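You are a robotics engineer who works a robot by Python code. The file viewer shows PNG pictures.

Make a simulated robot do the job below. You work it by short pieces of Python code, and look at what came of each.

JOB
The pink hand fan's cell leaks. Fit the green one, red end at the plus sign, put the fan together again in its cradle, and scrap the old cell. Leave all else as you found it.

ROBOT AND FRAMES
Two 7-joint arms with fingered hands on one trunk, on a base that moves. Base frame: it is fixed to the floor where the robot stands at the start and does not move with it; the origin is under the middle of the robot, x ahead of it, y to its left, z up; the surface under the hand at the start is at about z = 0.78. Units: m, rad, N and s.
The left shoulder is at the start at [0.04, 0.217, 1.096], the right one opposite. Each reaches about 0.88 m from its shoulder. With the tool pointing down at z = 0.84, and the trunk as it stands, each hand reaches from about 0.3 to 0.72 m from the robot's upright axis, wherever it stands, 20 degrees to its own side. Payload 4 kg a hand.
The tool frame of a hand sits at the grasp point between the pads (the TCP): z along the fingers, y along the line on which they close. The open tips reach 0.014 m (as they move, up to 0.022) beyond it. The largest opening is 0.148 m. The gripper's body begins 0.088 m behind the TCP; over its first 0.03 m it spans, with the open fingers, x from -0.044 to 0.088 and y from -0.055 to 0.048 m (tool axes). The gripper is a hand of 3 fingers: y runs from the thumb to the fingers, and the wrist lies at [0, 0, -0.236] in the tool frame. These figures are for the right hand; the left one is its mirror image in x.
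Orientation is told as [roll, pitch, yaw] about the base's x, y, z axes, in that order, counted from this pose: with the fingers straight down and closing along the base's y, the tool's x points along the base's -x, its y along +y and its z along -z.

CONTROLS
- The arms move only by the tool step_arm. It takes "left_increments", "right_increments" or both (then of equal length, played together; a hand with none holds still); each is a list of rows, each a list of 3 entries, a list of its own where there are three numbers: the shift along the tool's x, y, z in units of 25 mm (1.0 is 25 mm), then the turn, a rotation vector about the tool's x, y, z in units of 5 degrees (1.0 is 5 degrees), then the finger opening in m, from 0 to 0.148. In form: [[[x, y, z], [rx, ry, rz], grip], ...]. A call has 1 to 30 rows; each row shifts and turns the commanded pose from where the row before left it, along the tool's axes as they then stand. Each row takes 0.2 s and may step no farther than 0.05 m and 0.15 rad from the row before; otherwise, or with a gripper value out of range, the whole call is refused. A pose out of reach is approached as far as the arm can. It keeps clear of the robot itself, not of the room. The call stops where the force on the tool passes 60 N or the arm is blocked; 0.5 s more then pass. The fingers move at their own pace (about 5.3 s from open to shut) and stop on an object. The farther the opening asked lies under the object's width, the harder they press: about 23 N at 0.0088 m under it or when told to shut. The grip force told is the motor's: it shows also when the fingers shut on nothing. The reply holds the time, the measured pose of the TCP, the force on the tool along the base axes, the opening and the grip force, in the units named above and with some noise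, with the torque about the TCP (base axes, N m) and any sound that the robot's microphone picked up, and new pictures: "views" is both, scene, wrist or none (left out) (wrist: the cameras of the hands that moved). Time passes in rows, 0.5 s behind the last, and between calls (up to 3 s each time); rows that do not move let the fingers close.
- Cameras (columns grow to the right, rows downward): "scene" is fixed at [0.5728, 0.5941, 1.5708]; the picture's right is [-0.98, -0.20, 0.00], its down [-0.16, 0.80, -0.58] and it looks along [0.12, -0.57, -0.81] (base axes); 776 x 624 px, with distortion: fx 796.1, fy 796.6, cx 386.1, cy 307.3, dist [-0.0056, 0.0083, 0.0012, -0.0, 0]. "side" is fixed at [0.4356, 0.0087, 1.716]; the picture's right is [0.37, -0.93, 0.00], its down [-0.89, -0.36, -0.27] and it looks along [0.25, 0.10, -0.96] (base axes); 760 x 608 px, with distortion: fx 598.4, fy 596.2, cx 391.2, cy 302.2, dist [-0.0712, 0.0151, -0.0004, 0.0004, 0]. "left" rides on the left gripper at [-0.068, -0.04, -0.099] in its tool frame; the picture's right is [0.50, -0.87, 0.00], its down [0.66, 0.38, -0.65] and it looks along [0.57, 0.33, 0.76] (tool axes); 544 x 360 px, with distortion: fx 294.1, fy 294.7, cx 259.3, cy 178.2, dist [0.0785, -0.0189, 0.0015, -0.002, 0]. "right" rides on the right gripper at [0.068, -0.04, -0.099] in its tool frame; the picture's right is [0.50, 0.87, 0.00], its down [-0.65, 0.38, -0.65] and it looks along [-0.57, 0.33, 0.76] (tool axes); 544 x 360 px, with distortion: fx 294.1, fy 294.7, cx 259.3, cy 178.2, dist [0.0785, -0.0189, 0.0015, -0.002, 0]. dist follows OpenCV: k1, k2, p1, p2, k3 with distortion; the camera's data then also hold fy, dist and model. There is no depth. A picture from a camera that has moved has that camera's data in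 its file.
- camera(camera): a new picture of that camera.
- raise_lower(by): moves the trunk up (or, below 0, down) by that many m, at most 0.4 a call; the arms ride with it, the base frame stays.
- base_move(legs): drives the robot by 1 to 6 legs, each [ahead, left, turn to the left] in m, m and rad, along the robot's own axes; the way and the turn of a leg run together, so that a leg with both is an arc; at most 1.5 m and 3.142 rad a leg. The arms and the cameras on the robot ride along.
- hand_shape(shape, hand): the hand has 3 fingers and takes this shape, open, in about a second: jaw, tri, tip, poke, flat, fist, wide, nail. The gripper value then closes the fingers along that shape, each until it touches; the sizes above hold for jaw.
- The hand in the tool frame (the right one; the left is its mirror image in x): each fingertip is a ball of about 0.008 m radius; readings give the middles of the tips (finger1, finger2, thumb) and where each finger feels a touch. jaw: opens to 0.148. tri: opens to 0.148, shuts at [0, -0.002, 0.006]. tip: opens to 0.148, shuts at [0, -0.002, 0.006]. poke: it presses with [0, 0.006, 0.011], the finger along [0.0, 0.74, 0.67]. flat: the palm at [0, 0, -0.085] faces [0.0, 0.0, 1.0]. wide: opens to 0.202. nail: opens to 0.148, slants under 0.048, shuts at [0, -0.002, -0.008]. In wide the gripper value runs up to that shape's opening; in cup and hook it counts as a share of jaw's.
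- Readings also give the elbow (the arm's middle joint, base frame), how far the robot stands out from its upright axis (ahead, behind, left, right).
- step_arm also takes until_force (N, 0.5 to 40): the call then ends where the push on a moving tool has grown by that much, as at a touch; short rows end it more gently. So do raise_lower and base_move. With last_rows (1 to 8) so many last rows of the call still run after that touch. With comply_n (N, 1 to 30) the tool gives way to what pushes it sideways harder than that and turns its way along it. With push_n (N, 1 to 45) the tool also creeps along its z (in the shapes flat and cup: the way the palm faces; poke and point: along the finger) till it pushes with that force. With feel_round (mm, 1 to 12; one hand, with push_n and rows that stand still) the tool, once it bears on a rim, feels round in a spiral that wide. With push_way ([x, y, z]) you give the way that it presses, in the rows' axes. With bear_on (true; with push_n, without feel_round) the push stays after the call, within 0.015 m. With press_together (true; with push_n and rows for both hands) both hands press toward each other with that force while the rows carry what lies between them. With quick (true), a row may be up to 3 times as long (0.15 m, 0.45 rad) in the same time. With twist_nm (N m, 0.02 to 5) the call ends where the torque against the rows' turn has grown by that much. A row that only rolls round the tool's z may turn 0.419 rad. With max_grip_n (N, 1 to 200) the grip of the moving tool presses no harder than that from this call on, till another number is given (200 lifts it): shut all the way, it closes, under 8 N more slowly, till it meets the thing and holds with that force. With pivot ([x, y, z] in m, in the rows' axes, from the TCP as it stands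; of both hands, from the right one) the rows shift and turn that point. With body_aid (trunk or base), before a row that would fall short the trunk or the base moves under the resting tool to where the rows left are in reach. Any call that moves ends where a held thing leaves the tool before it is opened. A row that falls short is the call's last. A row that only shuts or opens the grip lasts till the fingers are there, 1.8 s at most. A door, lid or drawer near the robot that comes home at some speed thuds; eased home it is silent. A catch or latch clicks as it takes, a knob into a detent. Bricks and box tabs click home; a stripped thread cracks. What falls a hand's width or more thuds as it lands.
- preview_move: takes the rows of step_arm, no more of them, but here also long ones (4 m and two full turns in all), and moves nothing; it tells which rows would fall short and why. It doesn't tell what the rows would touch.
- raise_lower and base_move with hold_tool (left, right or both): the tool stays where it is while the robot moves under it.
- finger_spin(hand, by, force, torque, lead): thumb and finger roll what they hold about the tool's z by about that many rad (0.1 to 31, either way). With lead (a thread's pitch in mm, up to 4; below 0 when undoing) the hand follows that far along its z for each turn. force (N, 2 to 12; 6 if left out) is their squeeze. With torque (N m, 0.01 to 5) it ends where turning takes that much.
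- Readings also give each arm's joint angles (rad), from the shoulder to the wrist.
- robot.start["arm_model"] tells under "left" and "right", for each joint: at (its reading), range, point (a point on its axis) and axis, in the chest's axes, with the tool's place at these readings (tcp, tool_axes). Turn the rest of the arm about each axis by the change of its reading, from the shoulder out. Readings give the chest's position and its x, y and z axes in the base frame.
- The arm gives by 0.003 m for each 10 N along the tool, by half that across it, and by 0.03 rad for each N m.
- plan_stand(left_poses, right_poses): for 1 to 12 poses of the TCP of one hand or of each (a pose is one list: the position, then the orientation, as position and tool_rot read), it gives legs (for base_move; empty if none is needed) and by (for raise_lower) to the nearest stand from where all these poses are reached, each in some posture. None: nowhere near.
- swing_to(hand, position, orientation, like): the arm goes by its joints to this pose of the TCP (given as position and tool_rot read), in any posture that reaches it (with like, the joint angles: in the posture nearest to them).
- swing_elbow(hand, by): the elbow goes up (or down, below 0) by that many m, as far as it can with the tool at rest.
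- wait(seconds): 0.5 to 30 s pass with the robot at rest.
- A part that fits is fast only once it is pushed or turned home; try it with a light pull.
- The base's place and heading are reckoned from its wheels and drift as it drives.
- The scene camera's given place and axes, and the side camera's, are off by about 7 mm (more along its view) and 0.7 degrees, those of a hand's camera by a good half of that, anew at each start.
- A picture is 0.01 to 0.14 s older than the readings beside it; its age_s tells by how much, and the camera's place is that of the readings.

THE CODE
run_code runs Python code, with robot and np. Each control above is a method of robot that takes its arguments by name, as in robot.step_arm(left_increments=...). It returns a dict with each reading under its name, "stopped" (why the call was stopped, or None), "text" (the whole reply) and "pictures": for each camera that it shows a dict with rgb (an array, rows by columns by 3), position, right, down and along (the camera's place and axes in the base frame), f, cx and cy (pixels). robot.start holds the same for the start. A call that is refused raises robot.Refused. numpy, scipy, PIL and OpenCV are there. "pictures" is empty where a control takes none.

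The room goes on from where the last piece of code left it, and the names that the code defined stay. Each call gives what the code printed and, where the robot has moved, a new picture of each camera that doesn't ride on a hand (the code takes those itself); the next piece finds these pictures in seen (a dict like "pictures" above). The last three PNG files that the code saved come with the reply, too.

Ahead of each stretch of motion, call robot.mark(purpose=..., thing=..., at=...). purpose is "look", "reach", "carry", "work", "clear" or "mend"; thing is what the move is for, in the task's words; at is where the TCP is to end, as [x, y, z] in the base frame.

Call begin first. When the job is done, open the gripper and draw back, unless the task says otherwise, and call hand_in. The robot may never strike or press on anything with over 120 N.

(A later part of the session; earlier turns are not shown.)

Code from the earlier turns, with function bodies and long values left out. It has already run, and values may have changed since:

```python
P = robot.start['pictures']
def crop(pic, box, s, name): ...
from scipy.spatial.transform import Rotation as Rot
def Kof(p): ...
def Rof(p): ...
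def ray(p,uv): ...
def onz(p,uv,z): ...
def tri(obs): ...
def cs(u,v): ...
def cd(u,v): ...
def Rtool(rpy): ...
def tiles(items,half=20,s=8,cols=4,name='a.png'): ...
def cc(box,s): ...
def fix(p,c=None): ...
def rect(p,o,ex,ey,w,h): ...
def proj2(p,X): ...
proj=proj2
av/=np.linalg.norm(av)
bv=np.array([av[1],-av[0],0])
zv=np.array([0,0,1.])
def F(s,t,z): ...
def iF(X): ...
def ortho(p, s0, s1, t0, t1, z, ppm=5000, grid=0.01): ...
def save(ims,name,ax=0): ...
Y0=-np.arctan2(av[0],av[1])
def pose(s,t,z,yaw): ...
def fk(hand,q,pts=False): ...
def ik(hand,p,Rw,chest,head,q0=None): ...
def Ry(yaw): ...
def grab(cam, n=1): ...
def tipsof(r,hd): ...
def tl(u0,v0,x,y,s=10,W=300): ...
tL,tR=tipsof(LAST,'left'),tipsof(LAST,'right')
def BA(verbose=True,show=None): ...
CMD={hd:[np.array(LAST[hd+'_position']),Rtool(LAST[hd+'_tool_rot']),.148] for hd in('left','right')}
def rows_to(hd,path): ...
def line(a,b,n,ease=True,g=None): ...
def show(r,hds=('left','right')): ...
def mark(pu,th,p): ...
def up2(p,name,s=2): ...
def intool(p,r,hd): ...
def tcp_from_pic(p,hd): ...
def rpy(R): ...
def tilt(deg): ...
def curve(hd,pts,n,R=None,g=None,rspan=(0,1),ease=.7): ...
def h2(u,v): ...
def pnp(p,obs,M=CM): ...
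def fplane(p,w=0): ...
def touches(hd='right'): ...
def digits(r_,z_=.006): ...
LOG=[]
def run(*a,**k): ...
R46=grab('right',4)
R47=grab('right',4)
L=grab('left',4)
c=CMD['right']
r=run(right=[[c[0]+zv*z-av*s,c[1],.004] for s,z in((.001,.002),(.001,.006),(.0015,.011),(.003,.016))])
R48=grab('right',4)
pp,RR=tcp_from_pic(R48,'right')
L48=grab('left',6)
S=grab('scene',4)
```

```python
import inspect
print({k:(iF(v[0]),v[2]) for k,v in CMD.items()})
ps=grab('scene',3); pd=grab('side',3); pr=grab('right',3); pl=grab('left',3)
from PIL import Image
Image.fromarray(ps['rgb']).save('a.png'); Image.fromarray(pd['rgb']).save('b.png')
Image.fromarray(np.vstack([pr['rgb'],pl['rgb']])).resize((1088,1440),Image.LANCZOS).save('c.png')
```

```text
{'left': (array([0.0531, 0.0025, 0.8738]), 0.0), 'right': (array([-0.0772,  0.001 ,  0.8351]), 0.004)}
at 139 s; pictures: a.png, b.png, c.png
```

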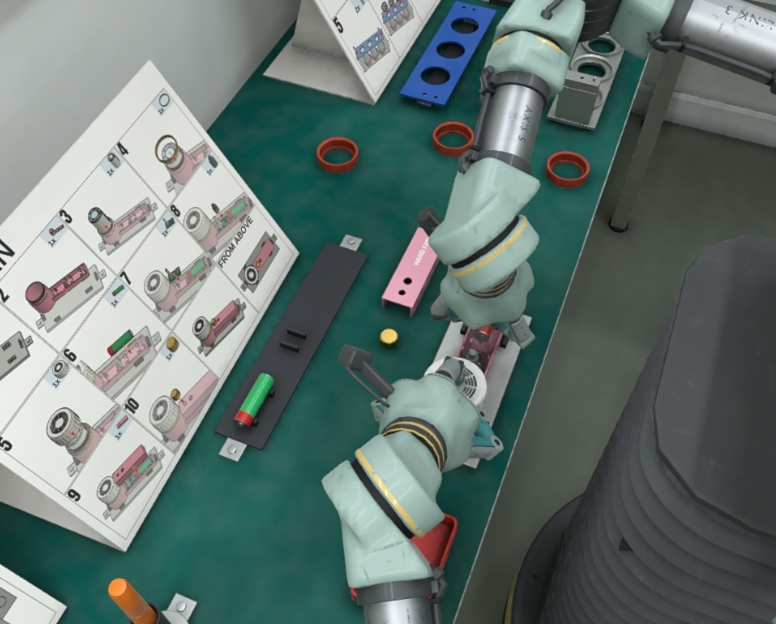

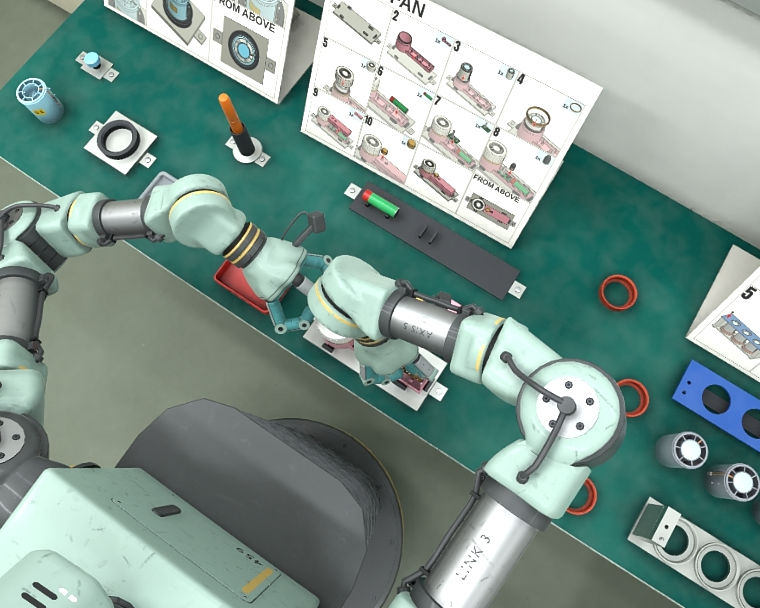

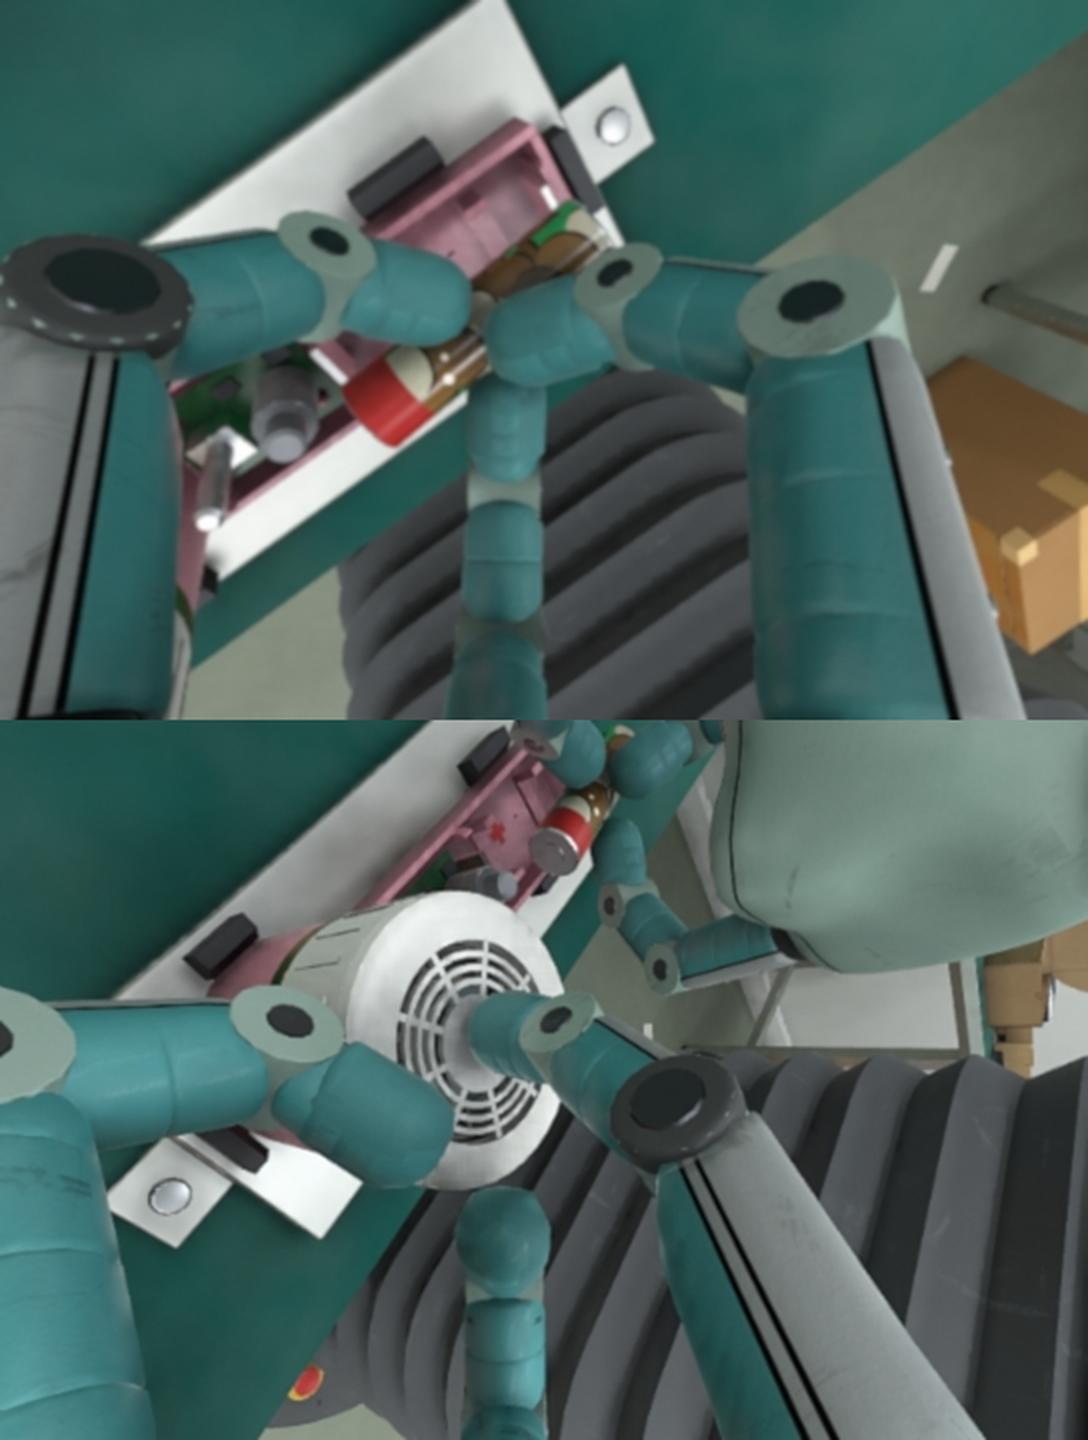

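```python
for i,r in enumerate(LOG):
    print(i,round(r['time'],1),(iF(r['right_position'])*1000).round(1),(np.array(r['right_tool_rot'])-[0,0,Y0]).round(2),'w',r['right_grip_width'],'gf',r['right_grasp_force'],'F',r['right_contact_force'],str(r.get('right_touch',r.get('right_touches','')))[:80])
r=LOG[-1]
print([k for k in r.keys()])
print(r['text'])
for j in robot.start['arm_model']['right']['joints'] if 'joints' in robot.start['arm_model']['right'] else []: print(j)
p0=robot.start['pictures']
print(p0.keys())
Image.fromarray(p0['side']['rgb']).resize((1520,1216),Image.LANCZOS).save('a.png')
Image.fromarray(p0['scene']['rgb']).resize((1552,1248),Image.LANCZOS).save('b.png')
Image.fromarray(np.vstack([p0['left']['rgb'],p0['right']['rgb']])).resize((1088,1440),Image.LANCZOS).save('c.png')
```

```text
0 109.9 [-75.6  -0.4 836. ] [-0.   -0.    1.57] w 0.0241 gf 0.0 F [0.4, -0.3, 0.5] 
1 117.7 [-81.2  -0.2 814. ] [0.12 0.19 2.1 ] w 0.0244 gf 0.0 F [-1.3, 0.4, -0.2] 
2 118.8 [-83.2  -0.2 806.3] [0.11 0.19 2.1 ] w 0.0244 gf 0.1 F [0.2, -0.4, -0.9] 
3 119.9 [-83.6   0.4 804.6] [0.11 0.19 2.1 ] w 0.0256 gf 0.1 F [0.3, -0.3, 5.0] [[0.012, 0.008, -0.0027], None, None]
4 121.0 [-80.5  -0.2 806.1] [0.16 0.27 2.11] w 0.0245 gf 0.1 F [1.1, -0.3, 3.0] [[0.0139, 0.0092, 0.0003], None, None]
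5 122.1 [-81.3  -0.8 805.5] [0.16 0.27 2.11] w 0.0248 gf 0.0 F [-1.1, 0.4, 3.8] [[0.0146, 0.0079, 0.0004], [-0.0228, 0.0074, -0.0019], [-0.0035, -0.0239, -0.001
6 124.1 [-82.8  -0.6 803.9] [0.15 0.27 2.11] w 0.022 gf 4.0 F [1.7, -0.3, 8.1] [[0.0072, 0.0052, -0.004], [-0.0145, 0.0046, -0.0016], [-0.0032, -0.0174, -0.001
7 124.9 [-80.6   0.3 802.7] [0.15 0.27 2.11] w 0.0186 gf 9.9 F [3.0, 0.4, 7.2] [None, [-0.0123, 0.0037, -0.0015], [-0.0046, -0.014, -0.003]]
8 126.8 [-80.6   0.6 812.5] [0.16 0.27 2.11] w 0.0118 gf 0.0 F [0.2, 0.4, 2.1] [None, [-0.0093, -0.0022, -0.0019], [-0.0048, -0.0066, -0.0027]]
9 127.5 [-80.9   0.7 812.9] [0.16 0.27 2.11] w 0.0255 gf 0.1 F [0.7, 0.5, -0.6] 
10 129.3 [-76.3   2.  805.7] [0.2  0.33 2.13] w 0.0263 gf 0.1 F [-0.4, 0.8, 1.3] [None, None, [-0.0051, -0.0243, -0.002]]
11 130.1 [-76.2   1.3 806.1] [0.19 0.33 2.12] w 0.0264 gf 0.1 F [1.5, 1.1, 4.6] [None, [-0.0207, 0.007, -0.0011], [-0.0051, -0.0229, -0.0022]]
12 131.5 [-75.2   2.1 805.2] [0.2  0.33 2.12] w 0.0171 gf 12.1 F [1.4, 0.0, 2.1] [None, [-0.0157, 0.0041, -0.0024], [-0.004, -0.0103, -0.002]]
13 132.5 [-76.4   1.9 806.2] [0.2  0.33 2.12] w 0.0163 gf 9.7 F [-0.2, 2.2, -4.1] [None, [-0.0144, 0.0026, -0.0005], [-0.0053, -0.0115, -0.0011]]
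14 133.3 [-75.9   2.3 806.5] [0.2  0.33 2.13] w 0.0126 gf 16.9 F [2.5, 4.0, -3.8] [None, [-0.0138, 0.0044, -0.0001], [-0.0049, -0.0111, -0.0003]]
15 134.0 [-74.6   1.2 807.1] [0.2  0.33 2.13] w 0.0119 gf 13.9 F [0.9, 2.8, -2.6] [None, [-0.0138, 0.0036, 0.0001], [-0.0051, -0.0115, 0.0007]]
16 135.0 [-75.3   1.  808.3] [0.2  0.33 2.13] w 0.0116 gf 12.2 F [0.7, 5.2, -8.2] [None, [-0.0138, 0.0031, 0.0006], [-0.0053, -0.0122, 0.0014]]
17 136.2 [-74.2   1.8 810.9] [0.2  0.33 2.13] w 0.0076 gf 11.7 F [0.9, 0.7, -7.1] [None, [-0.0135, 0.003, 0.002], [-0.0047, -0.011, 0.0017]]
18 137.4 [-74.2   0.4 817.1] [0.2  0.33 2.13] w 0.0099 gf 6.7 F [-0.1, -1.9, -0.8] [None, [-0.0141, 0.0032, 0.002], [-0.0047, -0.0106, 0.0005]]
19 138.6 [-77.3   1.8 832. ] [0.2  0.33 2.13] w 0.0103 gf 7.6 F [-0.1, -0.3, -0.7] [None, [-0.014, 0.004, 0.0023], [-0.0047, -0.0105, 0.001]]
['stopped', 'text', 'time', 'left_position', 'left_tool_rot', 'left_contact_force', 'left_still pressing with', 'left_moment', 'left_grip_width', 'left_grasp_force', 'left_shape', 'left_fingertips', 'left_touch', 'left_joint angles', 'left_elbow', 'right_position', 'right_tool_rot', 'right_contact_force', 'right_moment', 'right_grip_width', 'right_grasp_force', 'right_shape', 'right_fingertips', 'right_touch', 'right_joint angles', 'right_elbow', "right joints allow a turn about the tool's z of", 'trunk travel left (down, up)', 'robot x, y, heading', 'stands out', 'chest position', 'chest axes', 'pictures']
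time: 138.6
left_position: [0.6026, 0.1651, 0.875]
left_tool_rot: [-0.977, -0.007, -0.186]
left_contact_force: [-0.4, 4.0, 24.0]
left_still pressing with: 25
left_moment: [-0.24, 0.1, 0.01]
left_grip_width: 0.0
left_grasp_force: 0.1
left_shape: poke
left_fingertips: [[-0.016, 0.0103, -0.0328], [0.0159, 0.009, -0.0317], [-0.0002, 0.0002, 0.0057]]
left_touch: [-, -, [0.0003, 0.0015, 0.0138]]
left_joint angles: [0.845, 0.864, -0.906, 2.121, -1.754, 1.175, -0.915]
left_elbow: [0.5224, 0.6025, 0.9428]
right_position: [0.5763, 0.0377, 0.832]
right_tool_rot: [0.196, 0.332, 1.936]
right_contact_force: [-0.1, -0.3, -0.7]
right_moment: [0.03, -0.01, 0.01]
right_grip_width: 0.0103
right_grasp_force: 7.6
right_shape: nail
right_fingertips: [[0.0048, 0.0032, -0.0125], [-0.0164, 0.0104, -0.0056], [0.0007, -0.015, -0.0077]]
right_touch: [-, [-0.014, 0.004, 0.0023], [-0.0047, -0.0105, 0.001]]
right_joint angles: [1.754, 0.136, -1.934, 1.862, -2.073, 1.922, 0.52]
right_elbow: [0.5364, -0.1318, 1.1502]
right joints allow a turn about the tool's z of: [2.967, -3.491]
trunk travel left (down, up): [-0.266, 0.239]
robot x, y, heading: [0.1932, 0.1826, -0.197]
stands out: [0.503, 0.276, 0.557, 0.303]
chest position: [0.1925, 0.182, 1.0951]
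chest axes: [[0.9804, -0.197, -0.002], [0.197, 0.9804, -0.0015], [0.0022, 0.001, 1.0]]
dict_keys(['scene', 'right', 'left', 'side'])
at 139 s; pictures: a.png, b.png, c.png
```

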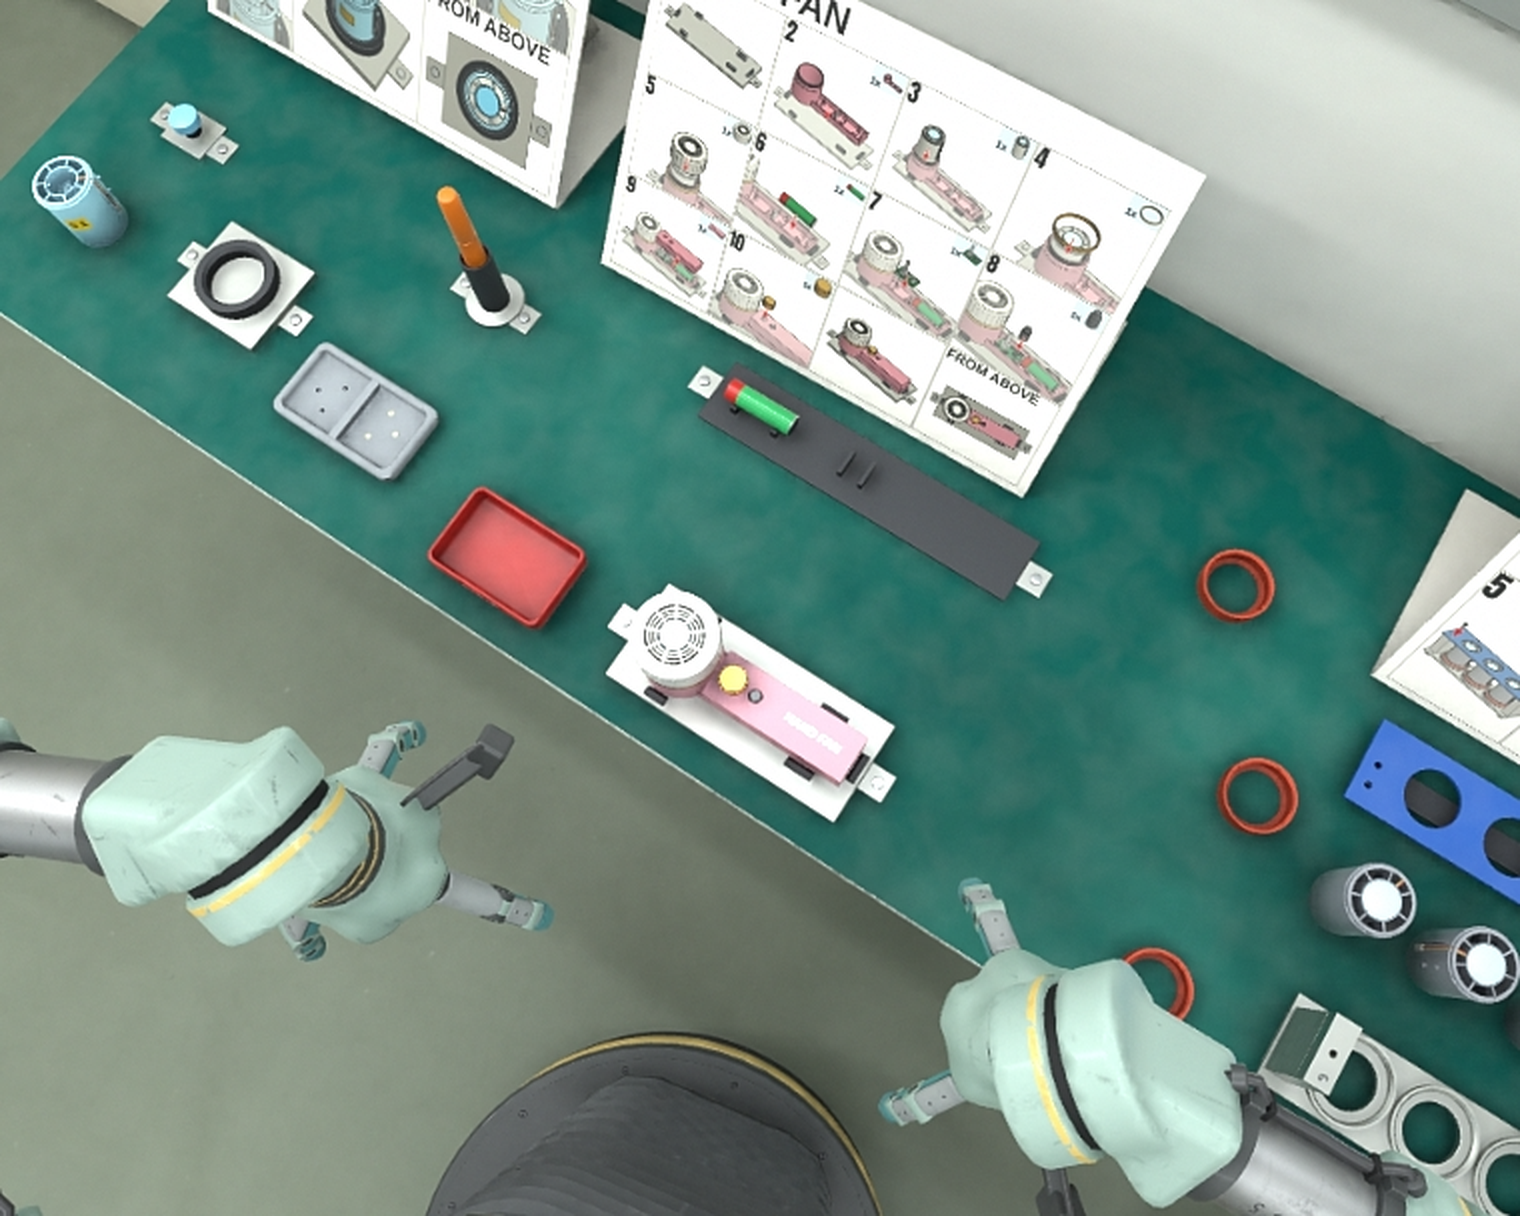

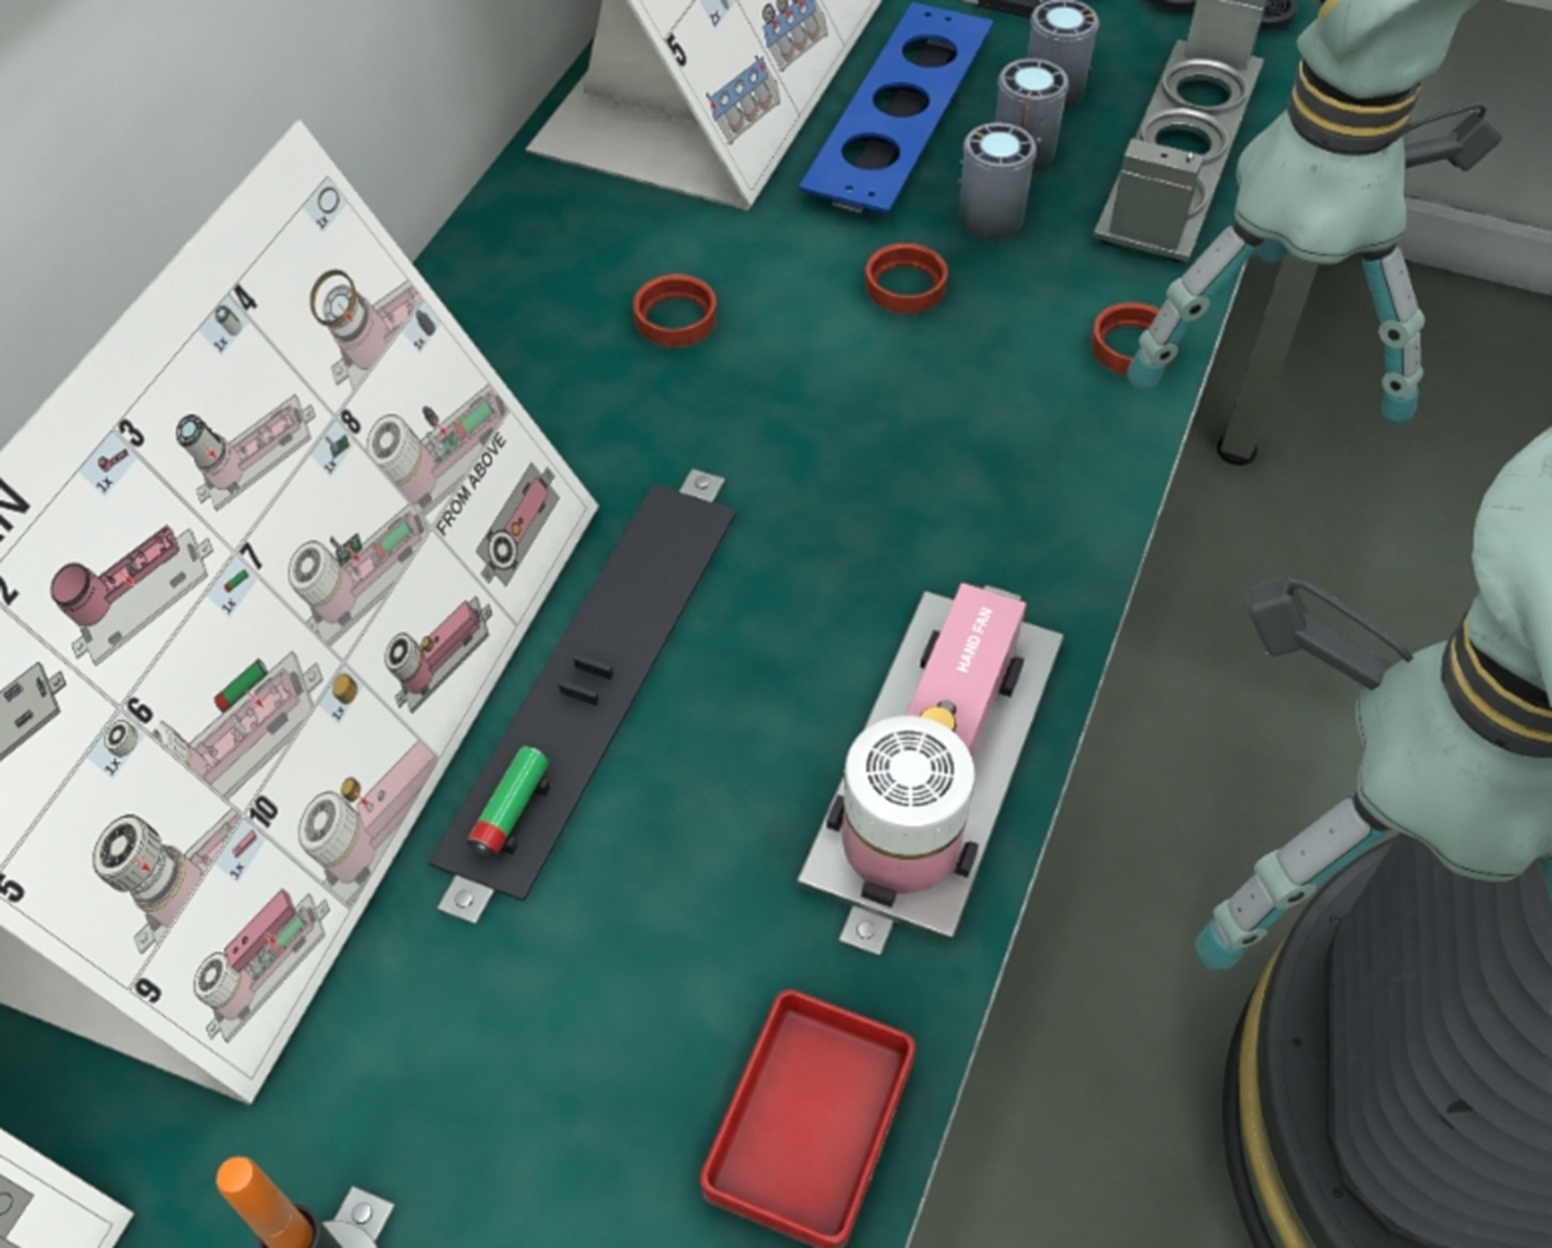

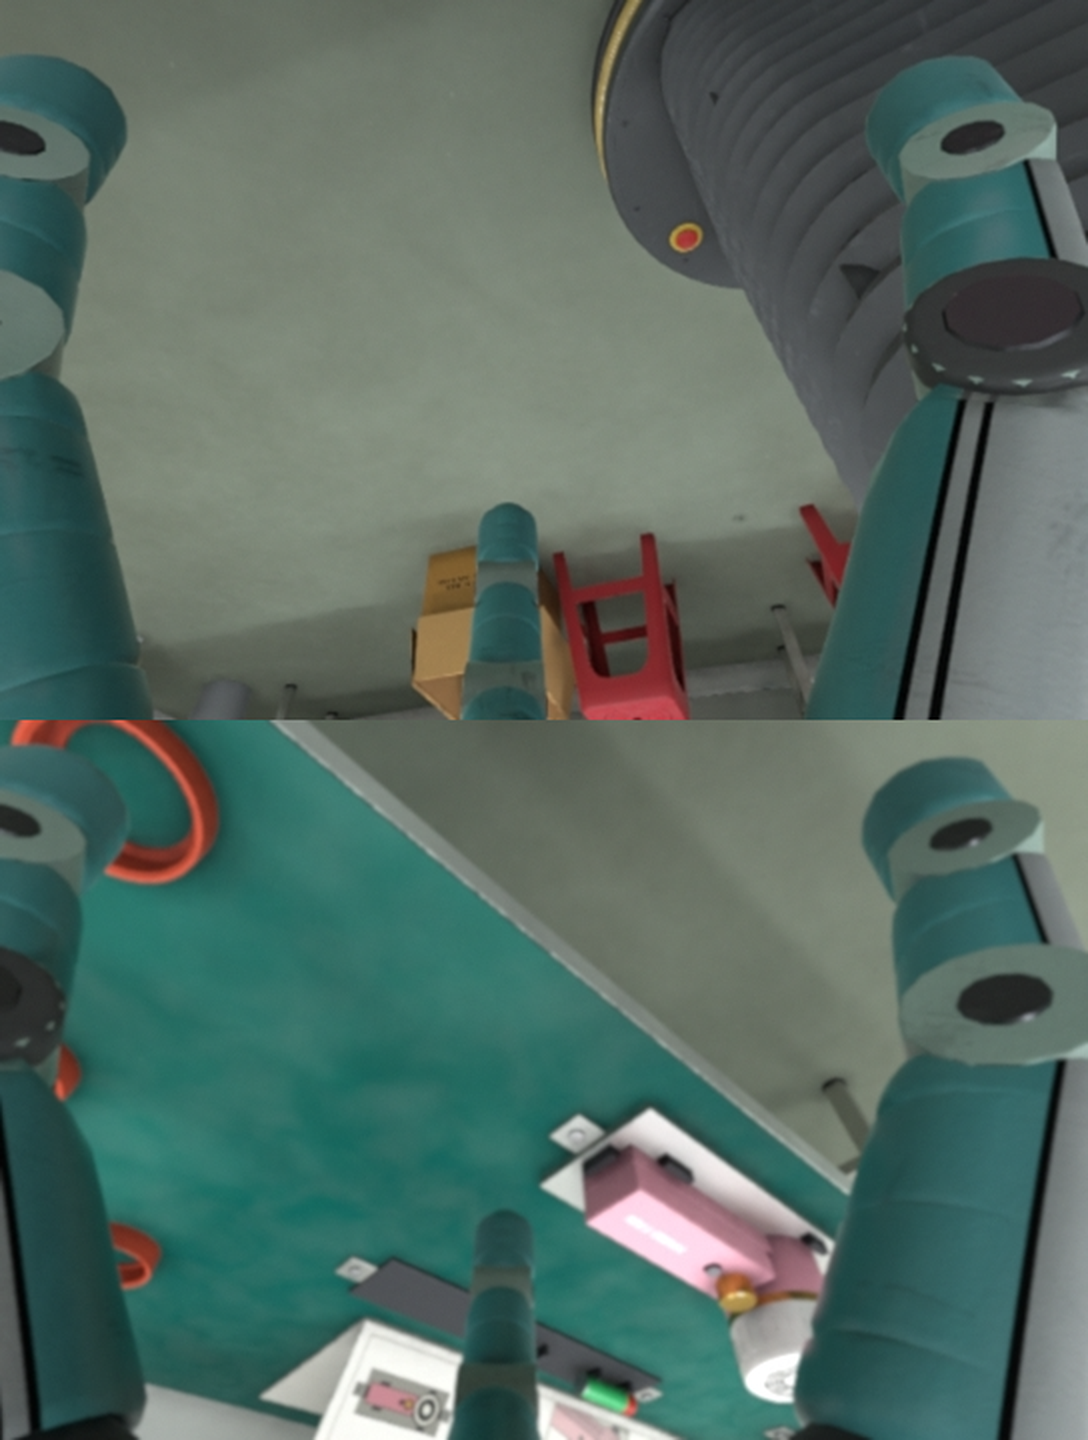

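```python
def lean(yaw_deg,to_head=0,to_robot=0):
    # wrist displaced toward head (+s) / toward robot (-t)
    return Rot.from_rotvec(-bv*np.radians(to_head)-av*np.radians(to_robot)).as_matrix()@Ry(np.radians(yaw_deg))
print('wrist dir for lean(120,22,0)',[round(float(-lean(120,22,0)[:,2]@v),2) for v in (av,bv,zv)],' (90,0,15)',[round(float(-lean(90,0,15)[:,2]@v),2) for v in (av,bv,zv)])
print('left wrist dir',[round(float(-CMD['left'][1][:,2]@v),2) for v in (av,bv,zv)], np.degrees(Rot.from_matrix(CMD['left'][1]@lean(0,55,0).T).magnitude()))
def pad(path,n): return path+[path[-1]]*(n-len(path))
def prev(left=None,right=None):
    kw={}
    if left: kw['left_increments']=rows_to('left',left)
    if right: kw['right_increments']=rows_to('right',right)
    try: return robot.preview_move(**kw)['text']
    except Exception as e: return 'ERR '+str(e)
def maxstep(hd,path):
    R=rows_to(hd,path); return round(max(np.linalg.norm(r[0]) for r in R)*25,1), round(max(np.linalg.norm(r[1]) for r in R)*np.radians(5),3)
Lp=curve('left',[(0.060,0.002,0.898),(0.20,-0.02,0.95),(0.41,-0.07,0.97)],17,R=lean(0,25,0),rspan=(.15,1))
print(maxstep('left',Lp))
for (yw,th,tr,s) in [(120,0,0,.205),(120,8,0,.200),(120,0,10,.205),(120,8,10,.2),(120,-5,0,.205),(105,0,0,.205),(120,8,-10,.2)]:
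    Rp=curve('right',[(-0.072,0.001,0.880),(-0.02,0.0,0.918),(0.11,-0.005,0.920),(s-.012,-0.010,0.880),(s,-0.011,0.822)],26,R=lean(yw,th,tr),rspan=(.1,.8))
    print((yw,th,tr,s),maxstep('right',Rp),prev(pad(Lp,26),Rp),'\n')
```

```text
wrist dir for lean(120,22,0) [0.37, -0.0, 0.93]  (90,0,15) [0.0, -0.26, 0.97]
left wrist dir [0.82, -0.0, 0.57] 2.513837856689705e-15
(np.float64(36.6), np.float64(0.043))
(120, 0, 0, 0.205) (np.float64(25.4), np.float64(0.025)) every row is in reach
left fingertips at the last pose, as now bent (base frame): [[0.617, 0.546, 0.984], [0.585, 0.551, 0.985], [0.596, 0.525, 0.954]]
right fingertips at the last pose, as now bent (base frame): [[0.616, 0.312, 0.832], [0.603, 0.329, 0.826], [0.631, 0.322, 0.827]] 

(120, 8, 0, 0.2) (np.float64(25.2), np.float64(0.016)) right hand would fall short: row 21, 23 (row 21: joint 2 at its end (1 is at the shoulder); short by 0.012 m and 0.017 rad; no clear posture reaches the last pose from here; it does with the base 0.071 m ahead and 0.071 to the left; it does with the tool turned by [0.175, -0.489, 0.07] rad about the base axes; with body_aid the robot looks for a place from which the rows are in reach)
left fingertips at the last pose, as now bent (base frame): [[0.617, 0.546, 0.984], [0.585, 0.551, 0.985], [0.596, 0.525, 0.954]]
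right fingertips at the last pose, as now bent (base frame): [[0.616, 0.309, 0.833], [0.602, 0.325, 0.825], [0.631, 0.318, 0.826]] 

(120, 0, 10, 0.205) (np.float64(25.4), np.float64(0.028)) every row is in reach
left fingertips at the last pose, as now bent (base frame): [[0.617, 0.546, 0.984], [0.585, 0.551, 0.985], [0.596, 0.525, 0.954]]
right fingertips at the last pose, as now bent (base frame): [[0.614, 0.312, 0.832], [0.602, 0.329, 0.823], [0.63, 0.322, 0.829]] 

(120, 8, 10, 0.2) (np.float64(25.2), np.float64(0.02)) right hand would fall short: row 22, 25 (row 22: joint 2 at its end (1 is at the shoulder); short by 0.012 m and 0.017 rad; no clear posture reaches the last pose from here; it does with the base 0.071 m ahead and 0.071 to the left; it does with the tool turned by [0.087, -0.244, 0.052] rad about the base axes; with body_aid the robot looks for a place from which the rows are in reach)
left fingertips at the last pose, as now bent (base frame): [[0.617, 0.546, 0.984], [0.585, 0.551, 0.985], [0.596, 0.525, 0.954]]
right fingertips at the last pose, as now bent (base frame): [[0.613, 0.309, 0.833], [0.601, 0.325, 0.822], [0.63, 0.319, 0.828]] 

(120, -5, 0, 0.205) (np.float64(25.4), np.float64(0.031)) every row is in reach
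left fingertips at the last pose, as now bent (base frame): [[0.617, 0.546, 0.984], [0.585, 0.551, 0.985], [0.596, 0.525, 0.954]]
right fingertips at the last pose, as now bent (base frame): [[0.616, 0.311, 0.831], [0.603, 0.329, 0.827], [0.632, 0.322, 0.827]] 

(105, 0, 0, 0.205) (np.float64(25.4), np.float64(0.031)) every row is in reach
left fingertips at the last pose, as now bent (base frame): [[0.617, 0.546, 0.984], [0.585, 0.551, 0.985], [0.596, 0.525, 0.954]]
right fingertips at the last pose, as now bent (base frame): [[0.615, 0.312, 0.832], [0.606, 0.333, 0.826], [0.633, 0.319, 0.827]] 

(120, 8, -10, 0.2) (np.float64(25.2), np.float64(0.02)) right hand would fall short: row 19, 20, 22 (row 19: joint 2 at its end (1 is at the shoulder); short by 0.006 m and 0.0 rad; no clear posture reaches the last pose from here; it does with the base 0.071 m ahead and 0.071 to the left; it does with the tool turned by [0.175, -0.489, 0.017] rad about the base axes; with body_aid the robot looks for a place from which the rows are in reach)
left fingertips at the last pose, as now bent (base frame): [[0.617, 0.546, 0.984], [0.585, 0.551, 0.985], [0.596, 0.525, 0.954]]
right fingertips at the last pose, as now bent (base frame): [[0.618, 0.308, 0.833], [0.603, 0.325, 0.828], [0.632, 0.318, 0.824]]
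at 139 s; pictures: scene, side
```

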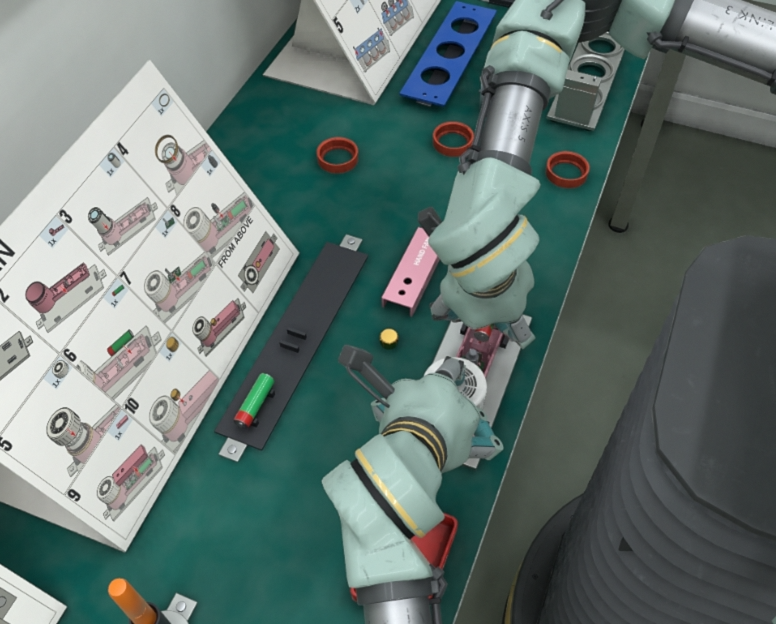

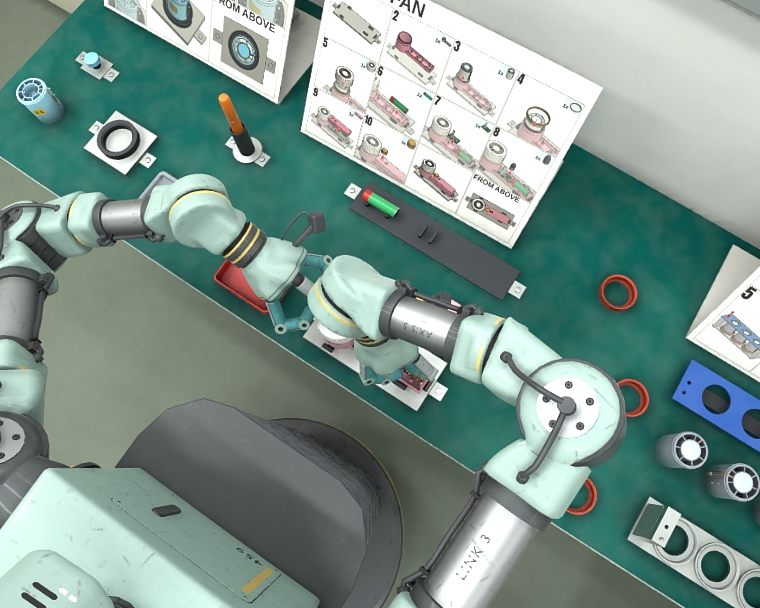

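```python
Rp=curve('right',[(-0.074,0.001,0.880),(-0.02,0.0,0.918),(0.11,-0.005,0.920),(0.193,-0.010,0.882),(0.205,-0.011,0.828)],26,R=lean(120,0,0),rspan=(.1,.72))
mark('carry','old cell',Rp[-1][0])
r=run(left=pad(Lp,26),right=Rp)
pr=grab('right',3); up2(pr,'c.png')
```

```text
t 144.9 stopped None {'right_touch': [None, [-0.0139, 0.0038, 0.0024], [-0.0064, -0.0111, 0.0018]]}
  left stz [407.5 -70.  960.2] rot [-0.436  0.005  0.002] F [0.0, 1.0, 0.2] M [-0.01, -0.02, -0.01] w 0.0 gf 0.0 
    tips [[-0.016, 0.0103, -0.0328], [0.0159, 0.009, -0.0317], [-0.0002, 0.0002, 0.0057]]
  right stz [204.8 -10.7 826.6] rot [ 0.001 -0.001  2.096] F [0.3, -1.1, -0.2] M [0.02, -0.01, -0.01] w 0.0103 gf 7.5 
    tips [[0.0048, 0.0032, -0.0125], [-0.0164, 0.0104, -0.0056], [0.0007, -0.015, -0.0077]]
at 145 s; pictures: scene, side, c.png
```

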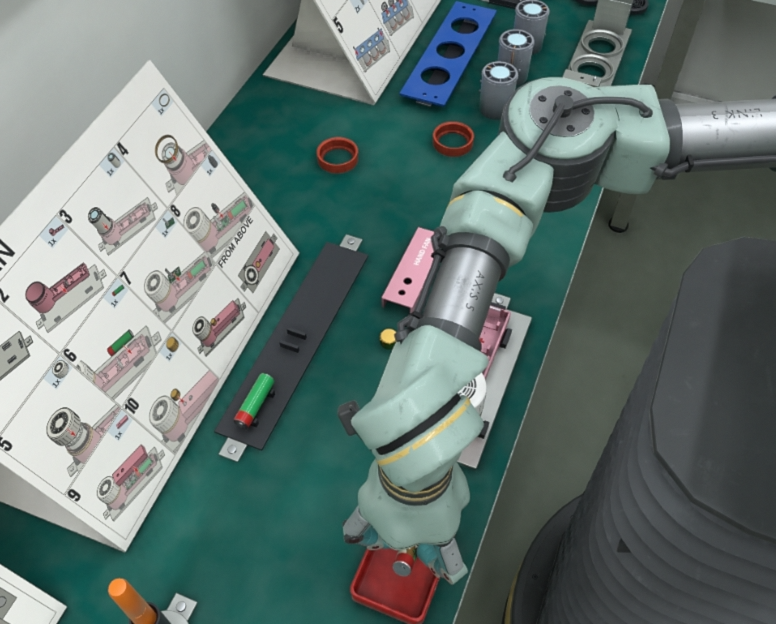

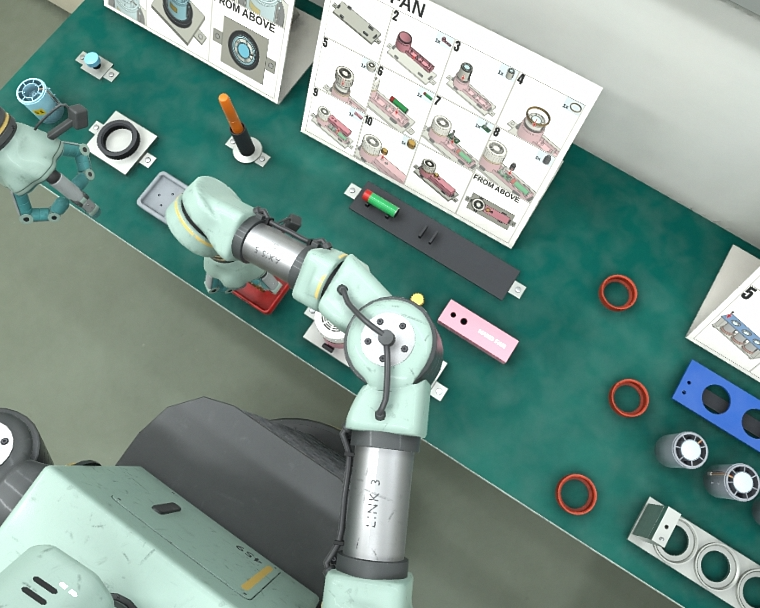

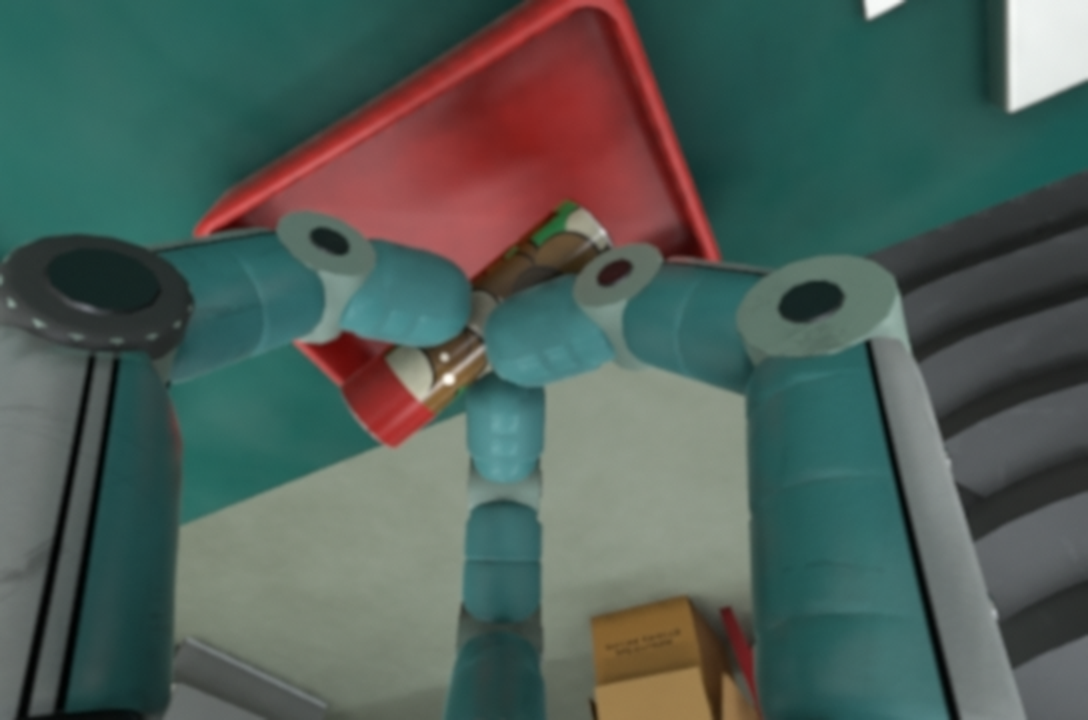

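```python
c=CMD['right']
tgt=[F(0.206,-0.011,0.806),c[1],c[2]]
mark('carry','old cell',tgt[0])
r=run(right=line(c,tgt,6),until_force=1.8)
print(iF(CMD['right'][0]))
pr=grab('right',2); up2(pr,'b.png')
c=CMD['right']
mark('clear','old cell',c[0])
r=run(right=[[c[0],c[1],0.040]])
pr=grab('right',2); up2(pr,'c.png')
```

```text
t 146.5 stopped None {'right_touch': [None, [-0.0133, 0.0033, -0.0006], [-0.0049, -0.0117, 0.0027]]}
  right stz [206.1 -11.2 804.7] rot [0.003 0.001 2.096] F [0.4, -0.8, -1.2] M [-0.01, 0.0, -0.01] w 0.0103 gf 7.4 
    tips [[0.0046, 0.0031, -0.0129], [-0.0149, 0.0099, -0.0063], [-0.0001, -0.0165, -0.007]]
[ 0.206 -0.011  0.806]
t 148.1 stopped None {'left_mean force': [0.0, -0.22, 0.1], 'right_mean force': [0.09, 0.0, -0.2]}
  right stz [206.2 -11.1 804.9] rot [ 0.003 -0.001  2.096] F [0.1, 0.1, 0.3] M [-0.02, -0.01, 0.02] w 0.0401 gf 0.1 
    tips [[0.0234, 0.0144, -0.0079], [-0.0238, 0.0139, -0.0082], [0.0004, -0.0292, -0.0076]]
at 148 s; pictures: scene, side, b.png, c.png
```

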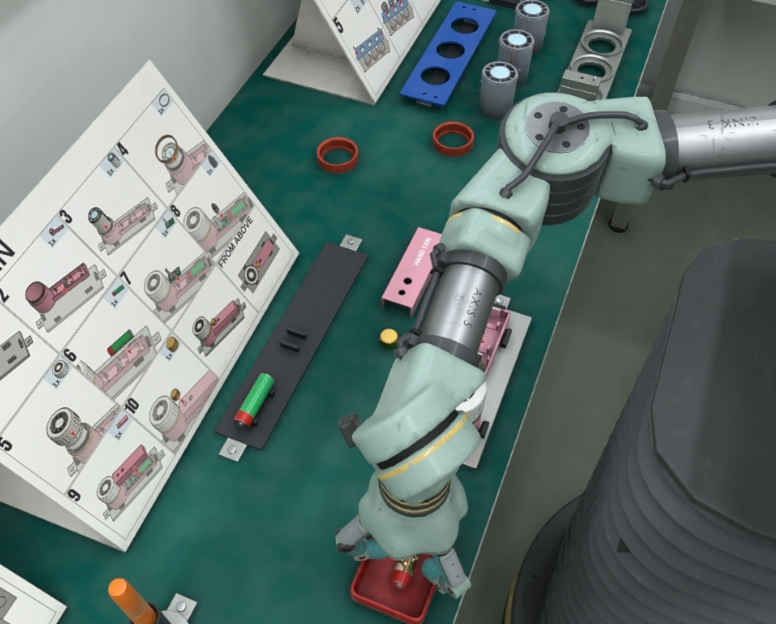

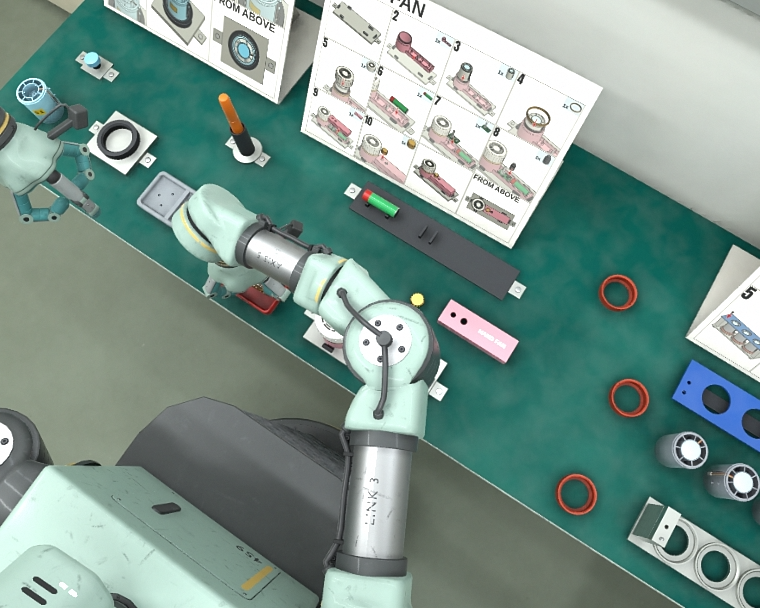

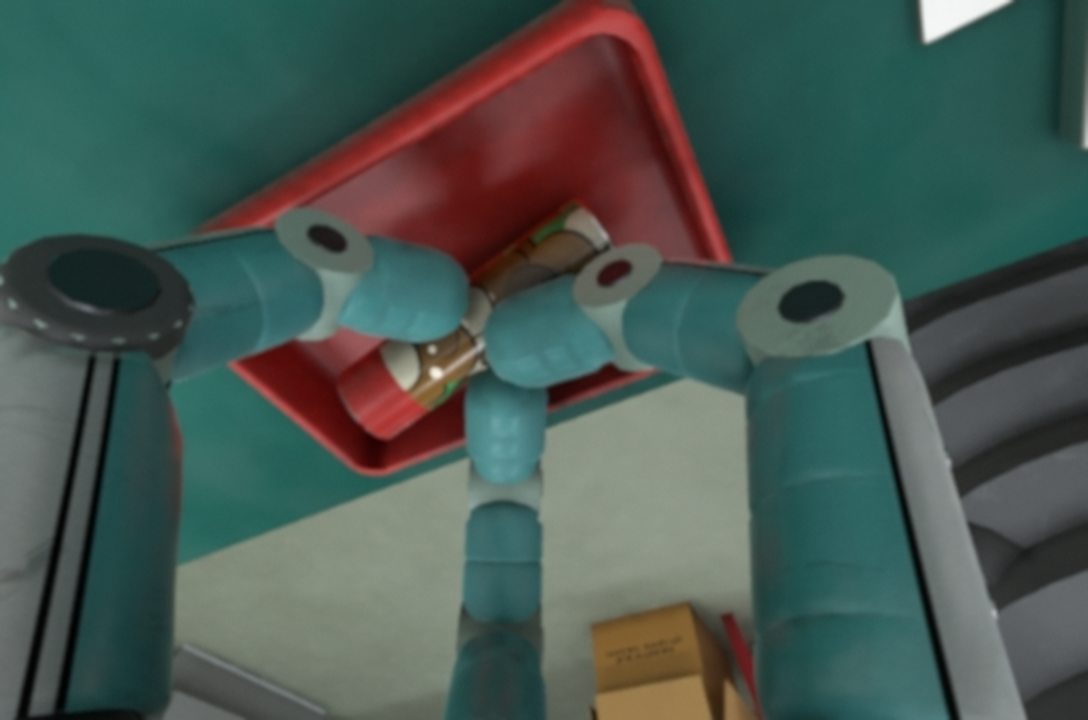

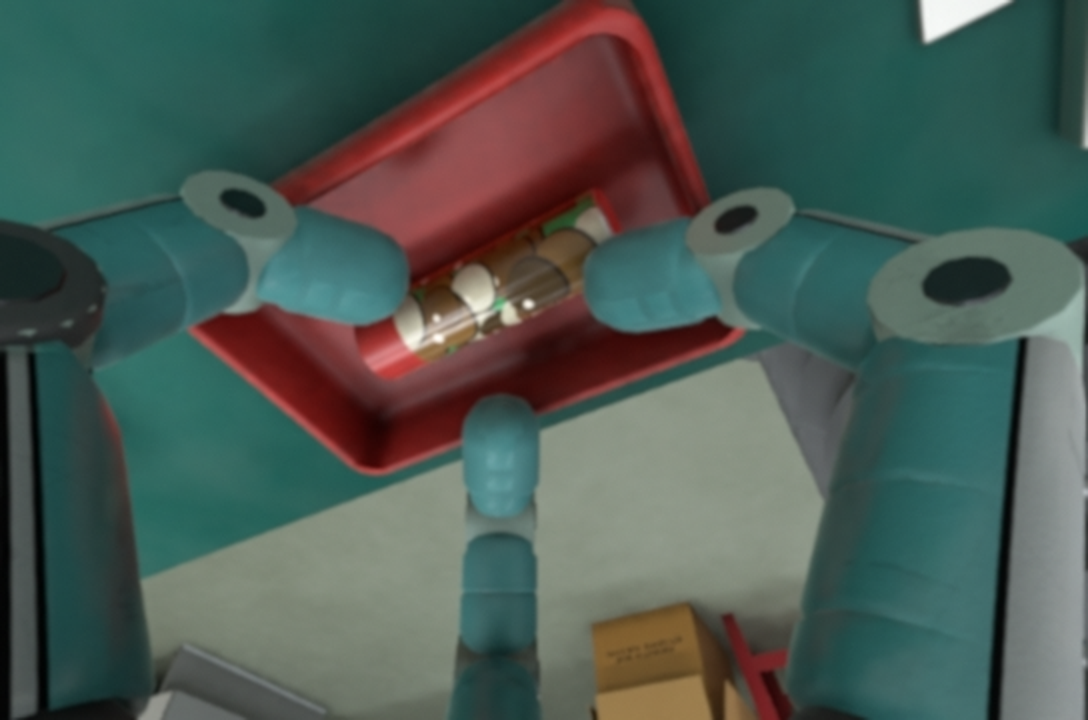

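```python
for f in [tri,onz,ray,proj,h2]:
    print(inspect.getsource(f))
ps=grab('scene',4); pd=grab('side',4)
S,D=fix(ps),fix(pd)
def tri2(obs):
    A=np.zeros((3,3)); b=np.zeros(3)
    for p,(u,v) in obs:
        X0=onz(p,u,v,0.0); d=X0-p['position']; d/=np.linalg.norm(d)
        M=np.eye(3)-np.outer(d,d); A+=M; b+=M@p['position']
    return np.linalg.solve(A,b)
for n,a,b in [('br',(299,254),(511,247)),('tr',(150,60),(603,89)),('bl',(125,552),(301,131))]:
    print(n,(iF(tri2([(S,a),(D,b)]))*1000).round(1))
P=fix(pr); tp,tR=tcp_from_pic(pr,'right')
def toolray(P,tp,tR,u,v):
    X0=onz(P,u,v,0.0); d=X0-P['position']; d/=np.linalg.norm(d)
    return tR.T@(P['position']-tp), tR.T@d
for n,uv in [('knuckle@10',(98,282)),('distal@10',(328,240)),('distal@40',(243,202))]:
    o,d=toolray(P,tp,tR,*h2(*uv)); k=(0.010-o[0])/d[0]; print(n,((o+k*d)*1000).round(1))
for tr in (6,8,10,12,14):
    RG=lean(90,0,tr)
    Rp=curve('right',[(0.204,-0.008,0.845),(0.16,0.10,0.875),(0.118,0.19,0.855),(0.113,0.206,0.797)],20,R=RG,rspan=(.15,.7),g=0.034)
    print(tr,maxstep('right',Rp),prev(None,Rp))
save([ortho(S,.06,.16,.17,.25,0.799,7000),ortho(D,.06,.16,.17,.25,0.799,7000)],'a.png',1)
```

```text
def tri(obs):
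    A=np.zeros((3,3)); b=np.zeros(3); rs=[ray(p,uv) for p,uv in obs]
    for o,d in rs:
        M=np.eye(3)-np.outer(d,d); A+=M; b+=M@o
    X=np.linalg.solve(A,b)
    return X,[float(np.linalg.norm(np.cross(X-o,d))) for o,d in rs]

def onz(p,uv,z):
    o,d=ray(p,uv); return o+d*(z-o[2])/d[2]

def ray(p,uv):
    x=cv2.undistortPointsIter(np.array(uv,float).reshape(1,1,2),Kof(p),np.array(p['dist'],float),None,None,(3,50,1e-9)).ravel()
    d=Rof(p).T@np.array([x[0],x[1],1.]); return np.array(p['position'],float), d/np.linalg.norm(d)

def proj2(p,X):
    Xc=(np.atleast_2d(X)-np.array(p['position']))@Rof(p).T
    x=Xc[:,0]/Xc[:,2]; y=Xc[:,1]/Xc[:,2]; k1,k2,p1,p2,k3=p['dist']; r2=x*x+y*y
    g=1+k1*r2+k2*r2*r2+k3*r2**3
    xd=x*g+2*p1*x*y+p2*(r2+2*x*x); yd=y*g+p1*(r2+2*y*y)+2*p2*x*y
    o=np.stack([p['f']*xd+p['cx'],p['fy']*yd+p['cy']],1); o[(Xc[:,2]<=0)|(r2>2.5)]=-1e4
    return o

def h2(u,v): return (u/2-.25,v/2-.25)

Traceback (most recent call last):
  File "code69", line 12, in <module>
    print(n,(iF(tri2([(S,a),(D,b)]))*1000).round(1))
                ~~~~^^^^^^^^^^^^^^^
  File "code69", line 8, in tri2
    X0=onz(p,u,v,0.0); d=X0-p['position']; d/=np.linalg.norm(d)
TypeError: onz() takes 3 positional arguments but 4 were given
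at 148 s; pictures: none, as the robot has not moved
```

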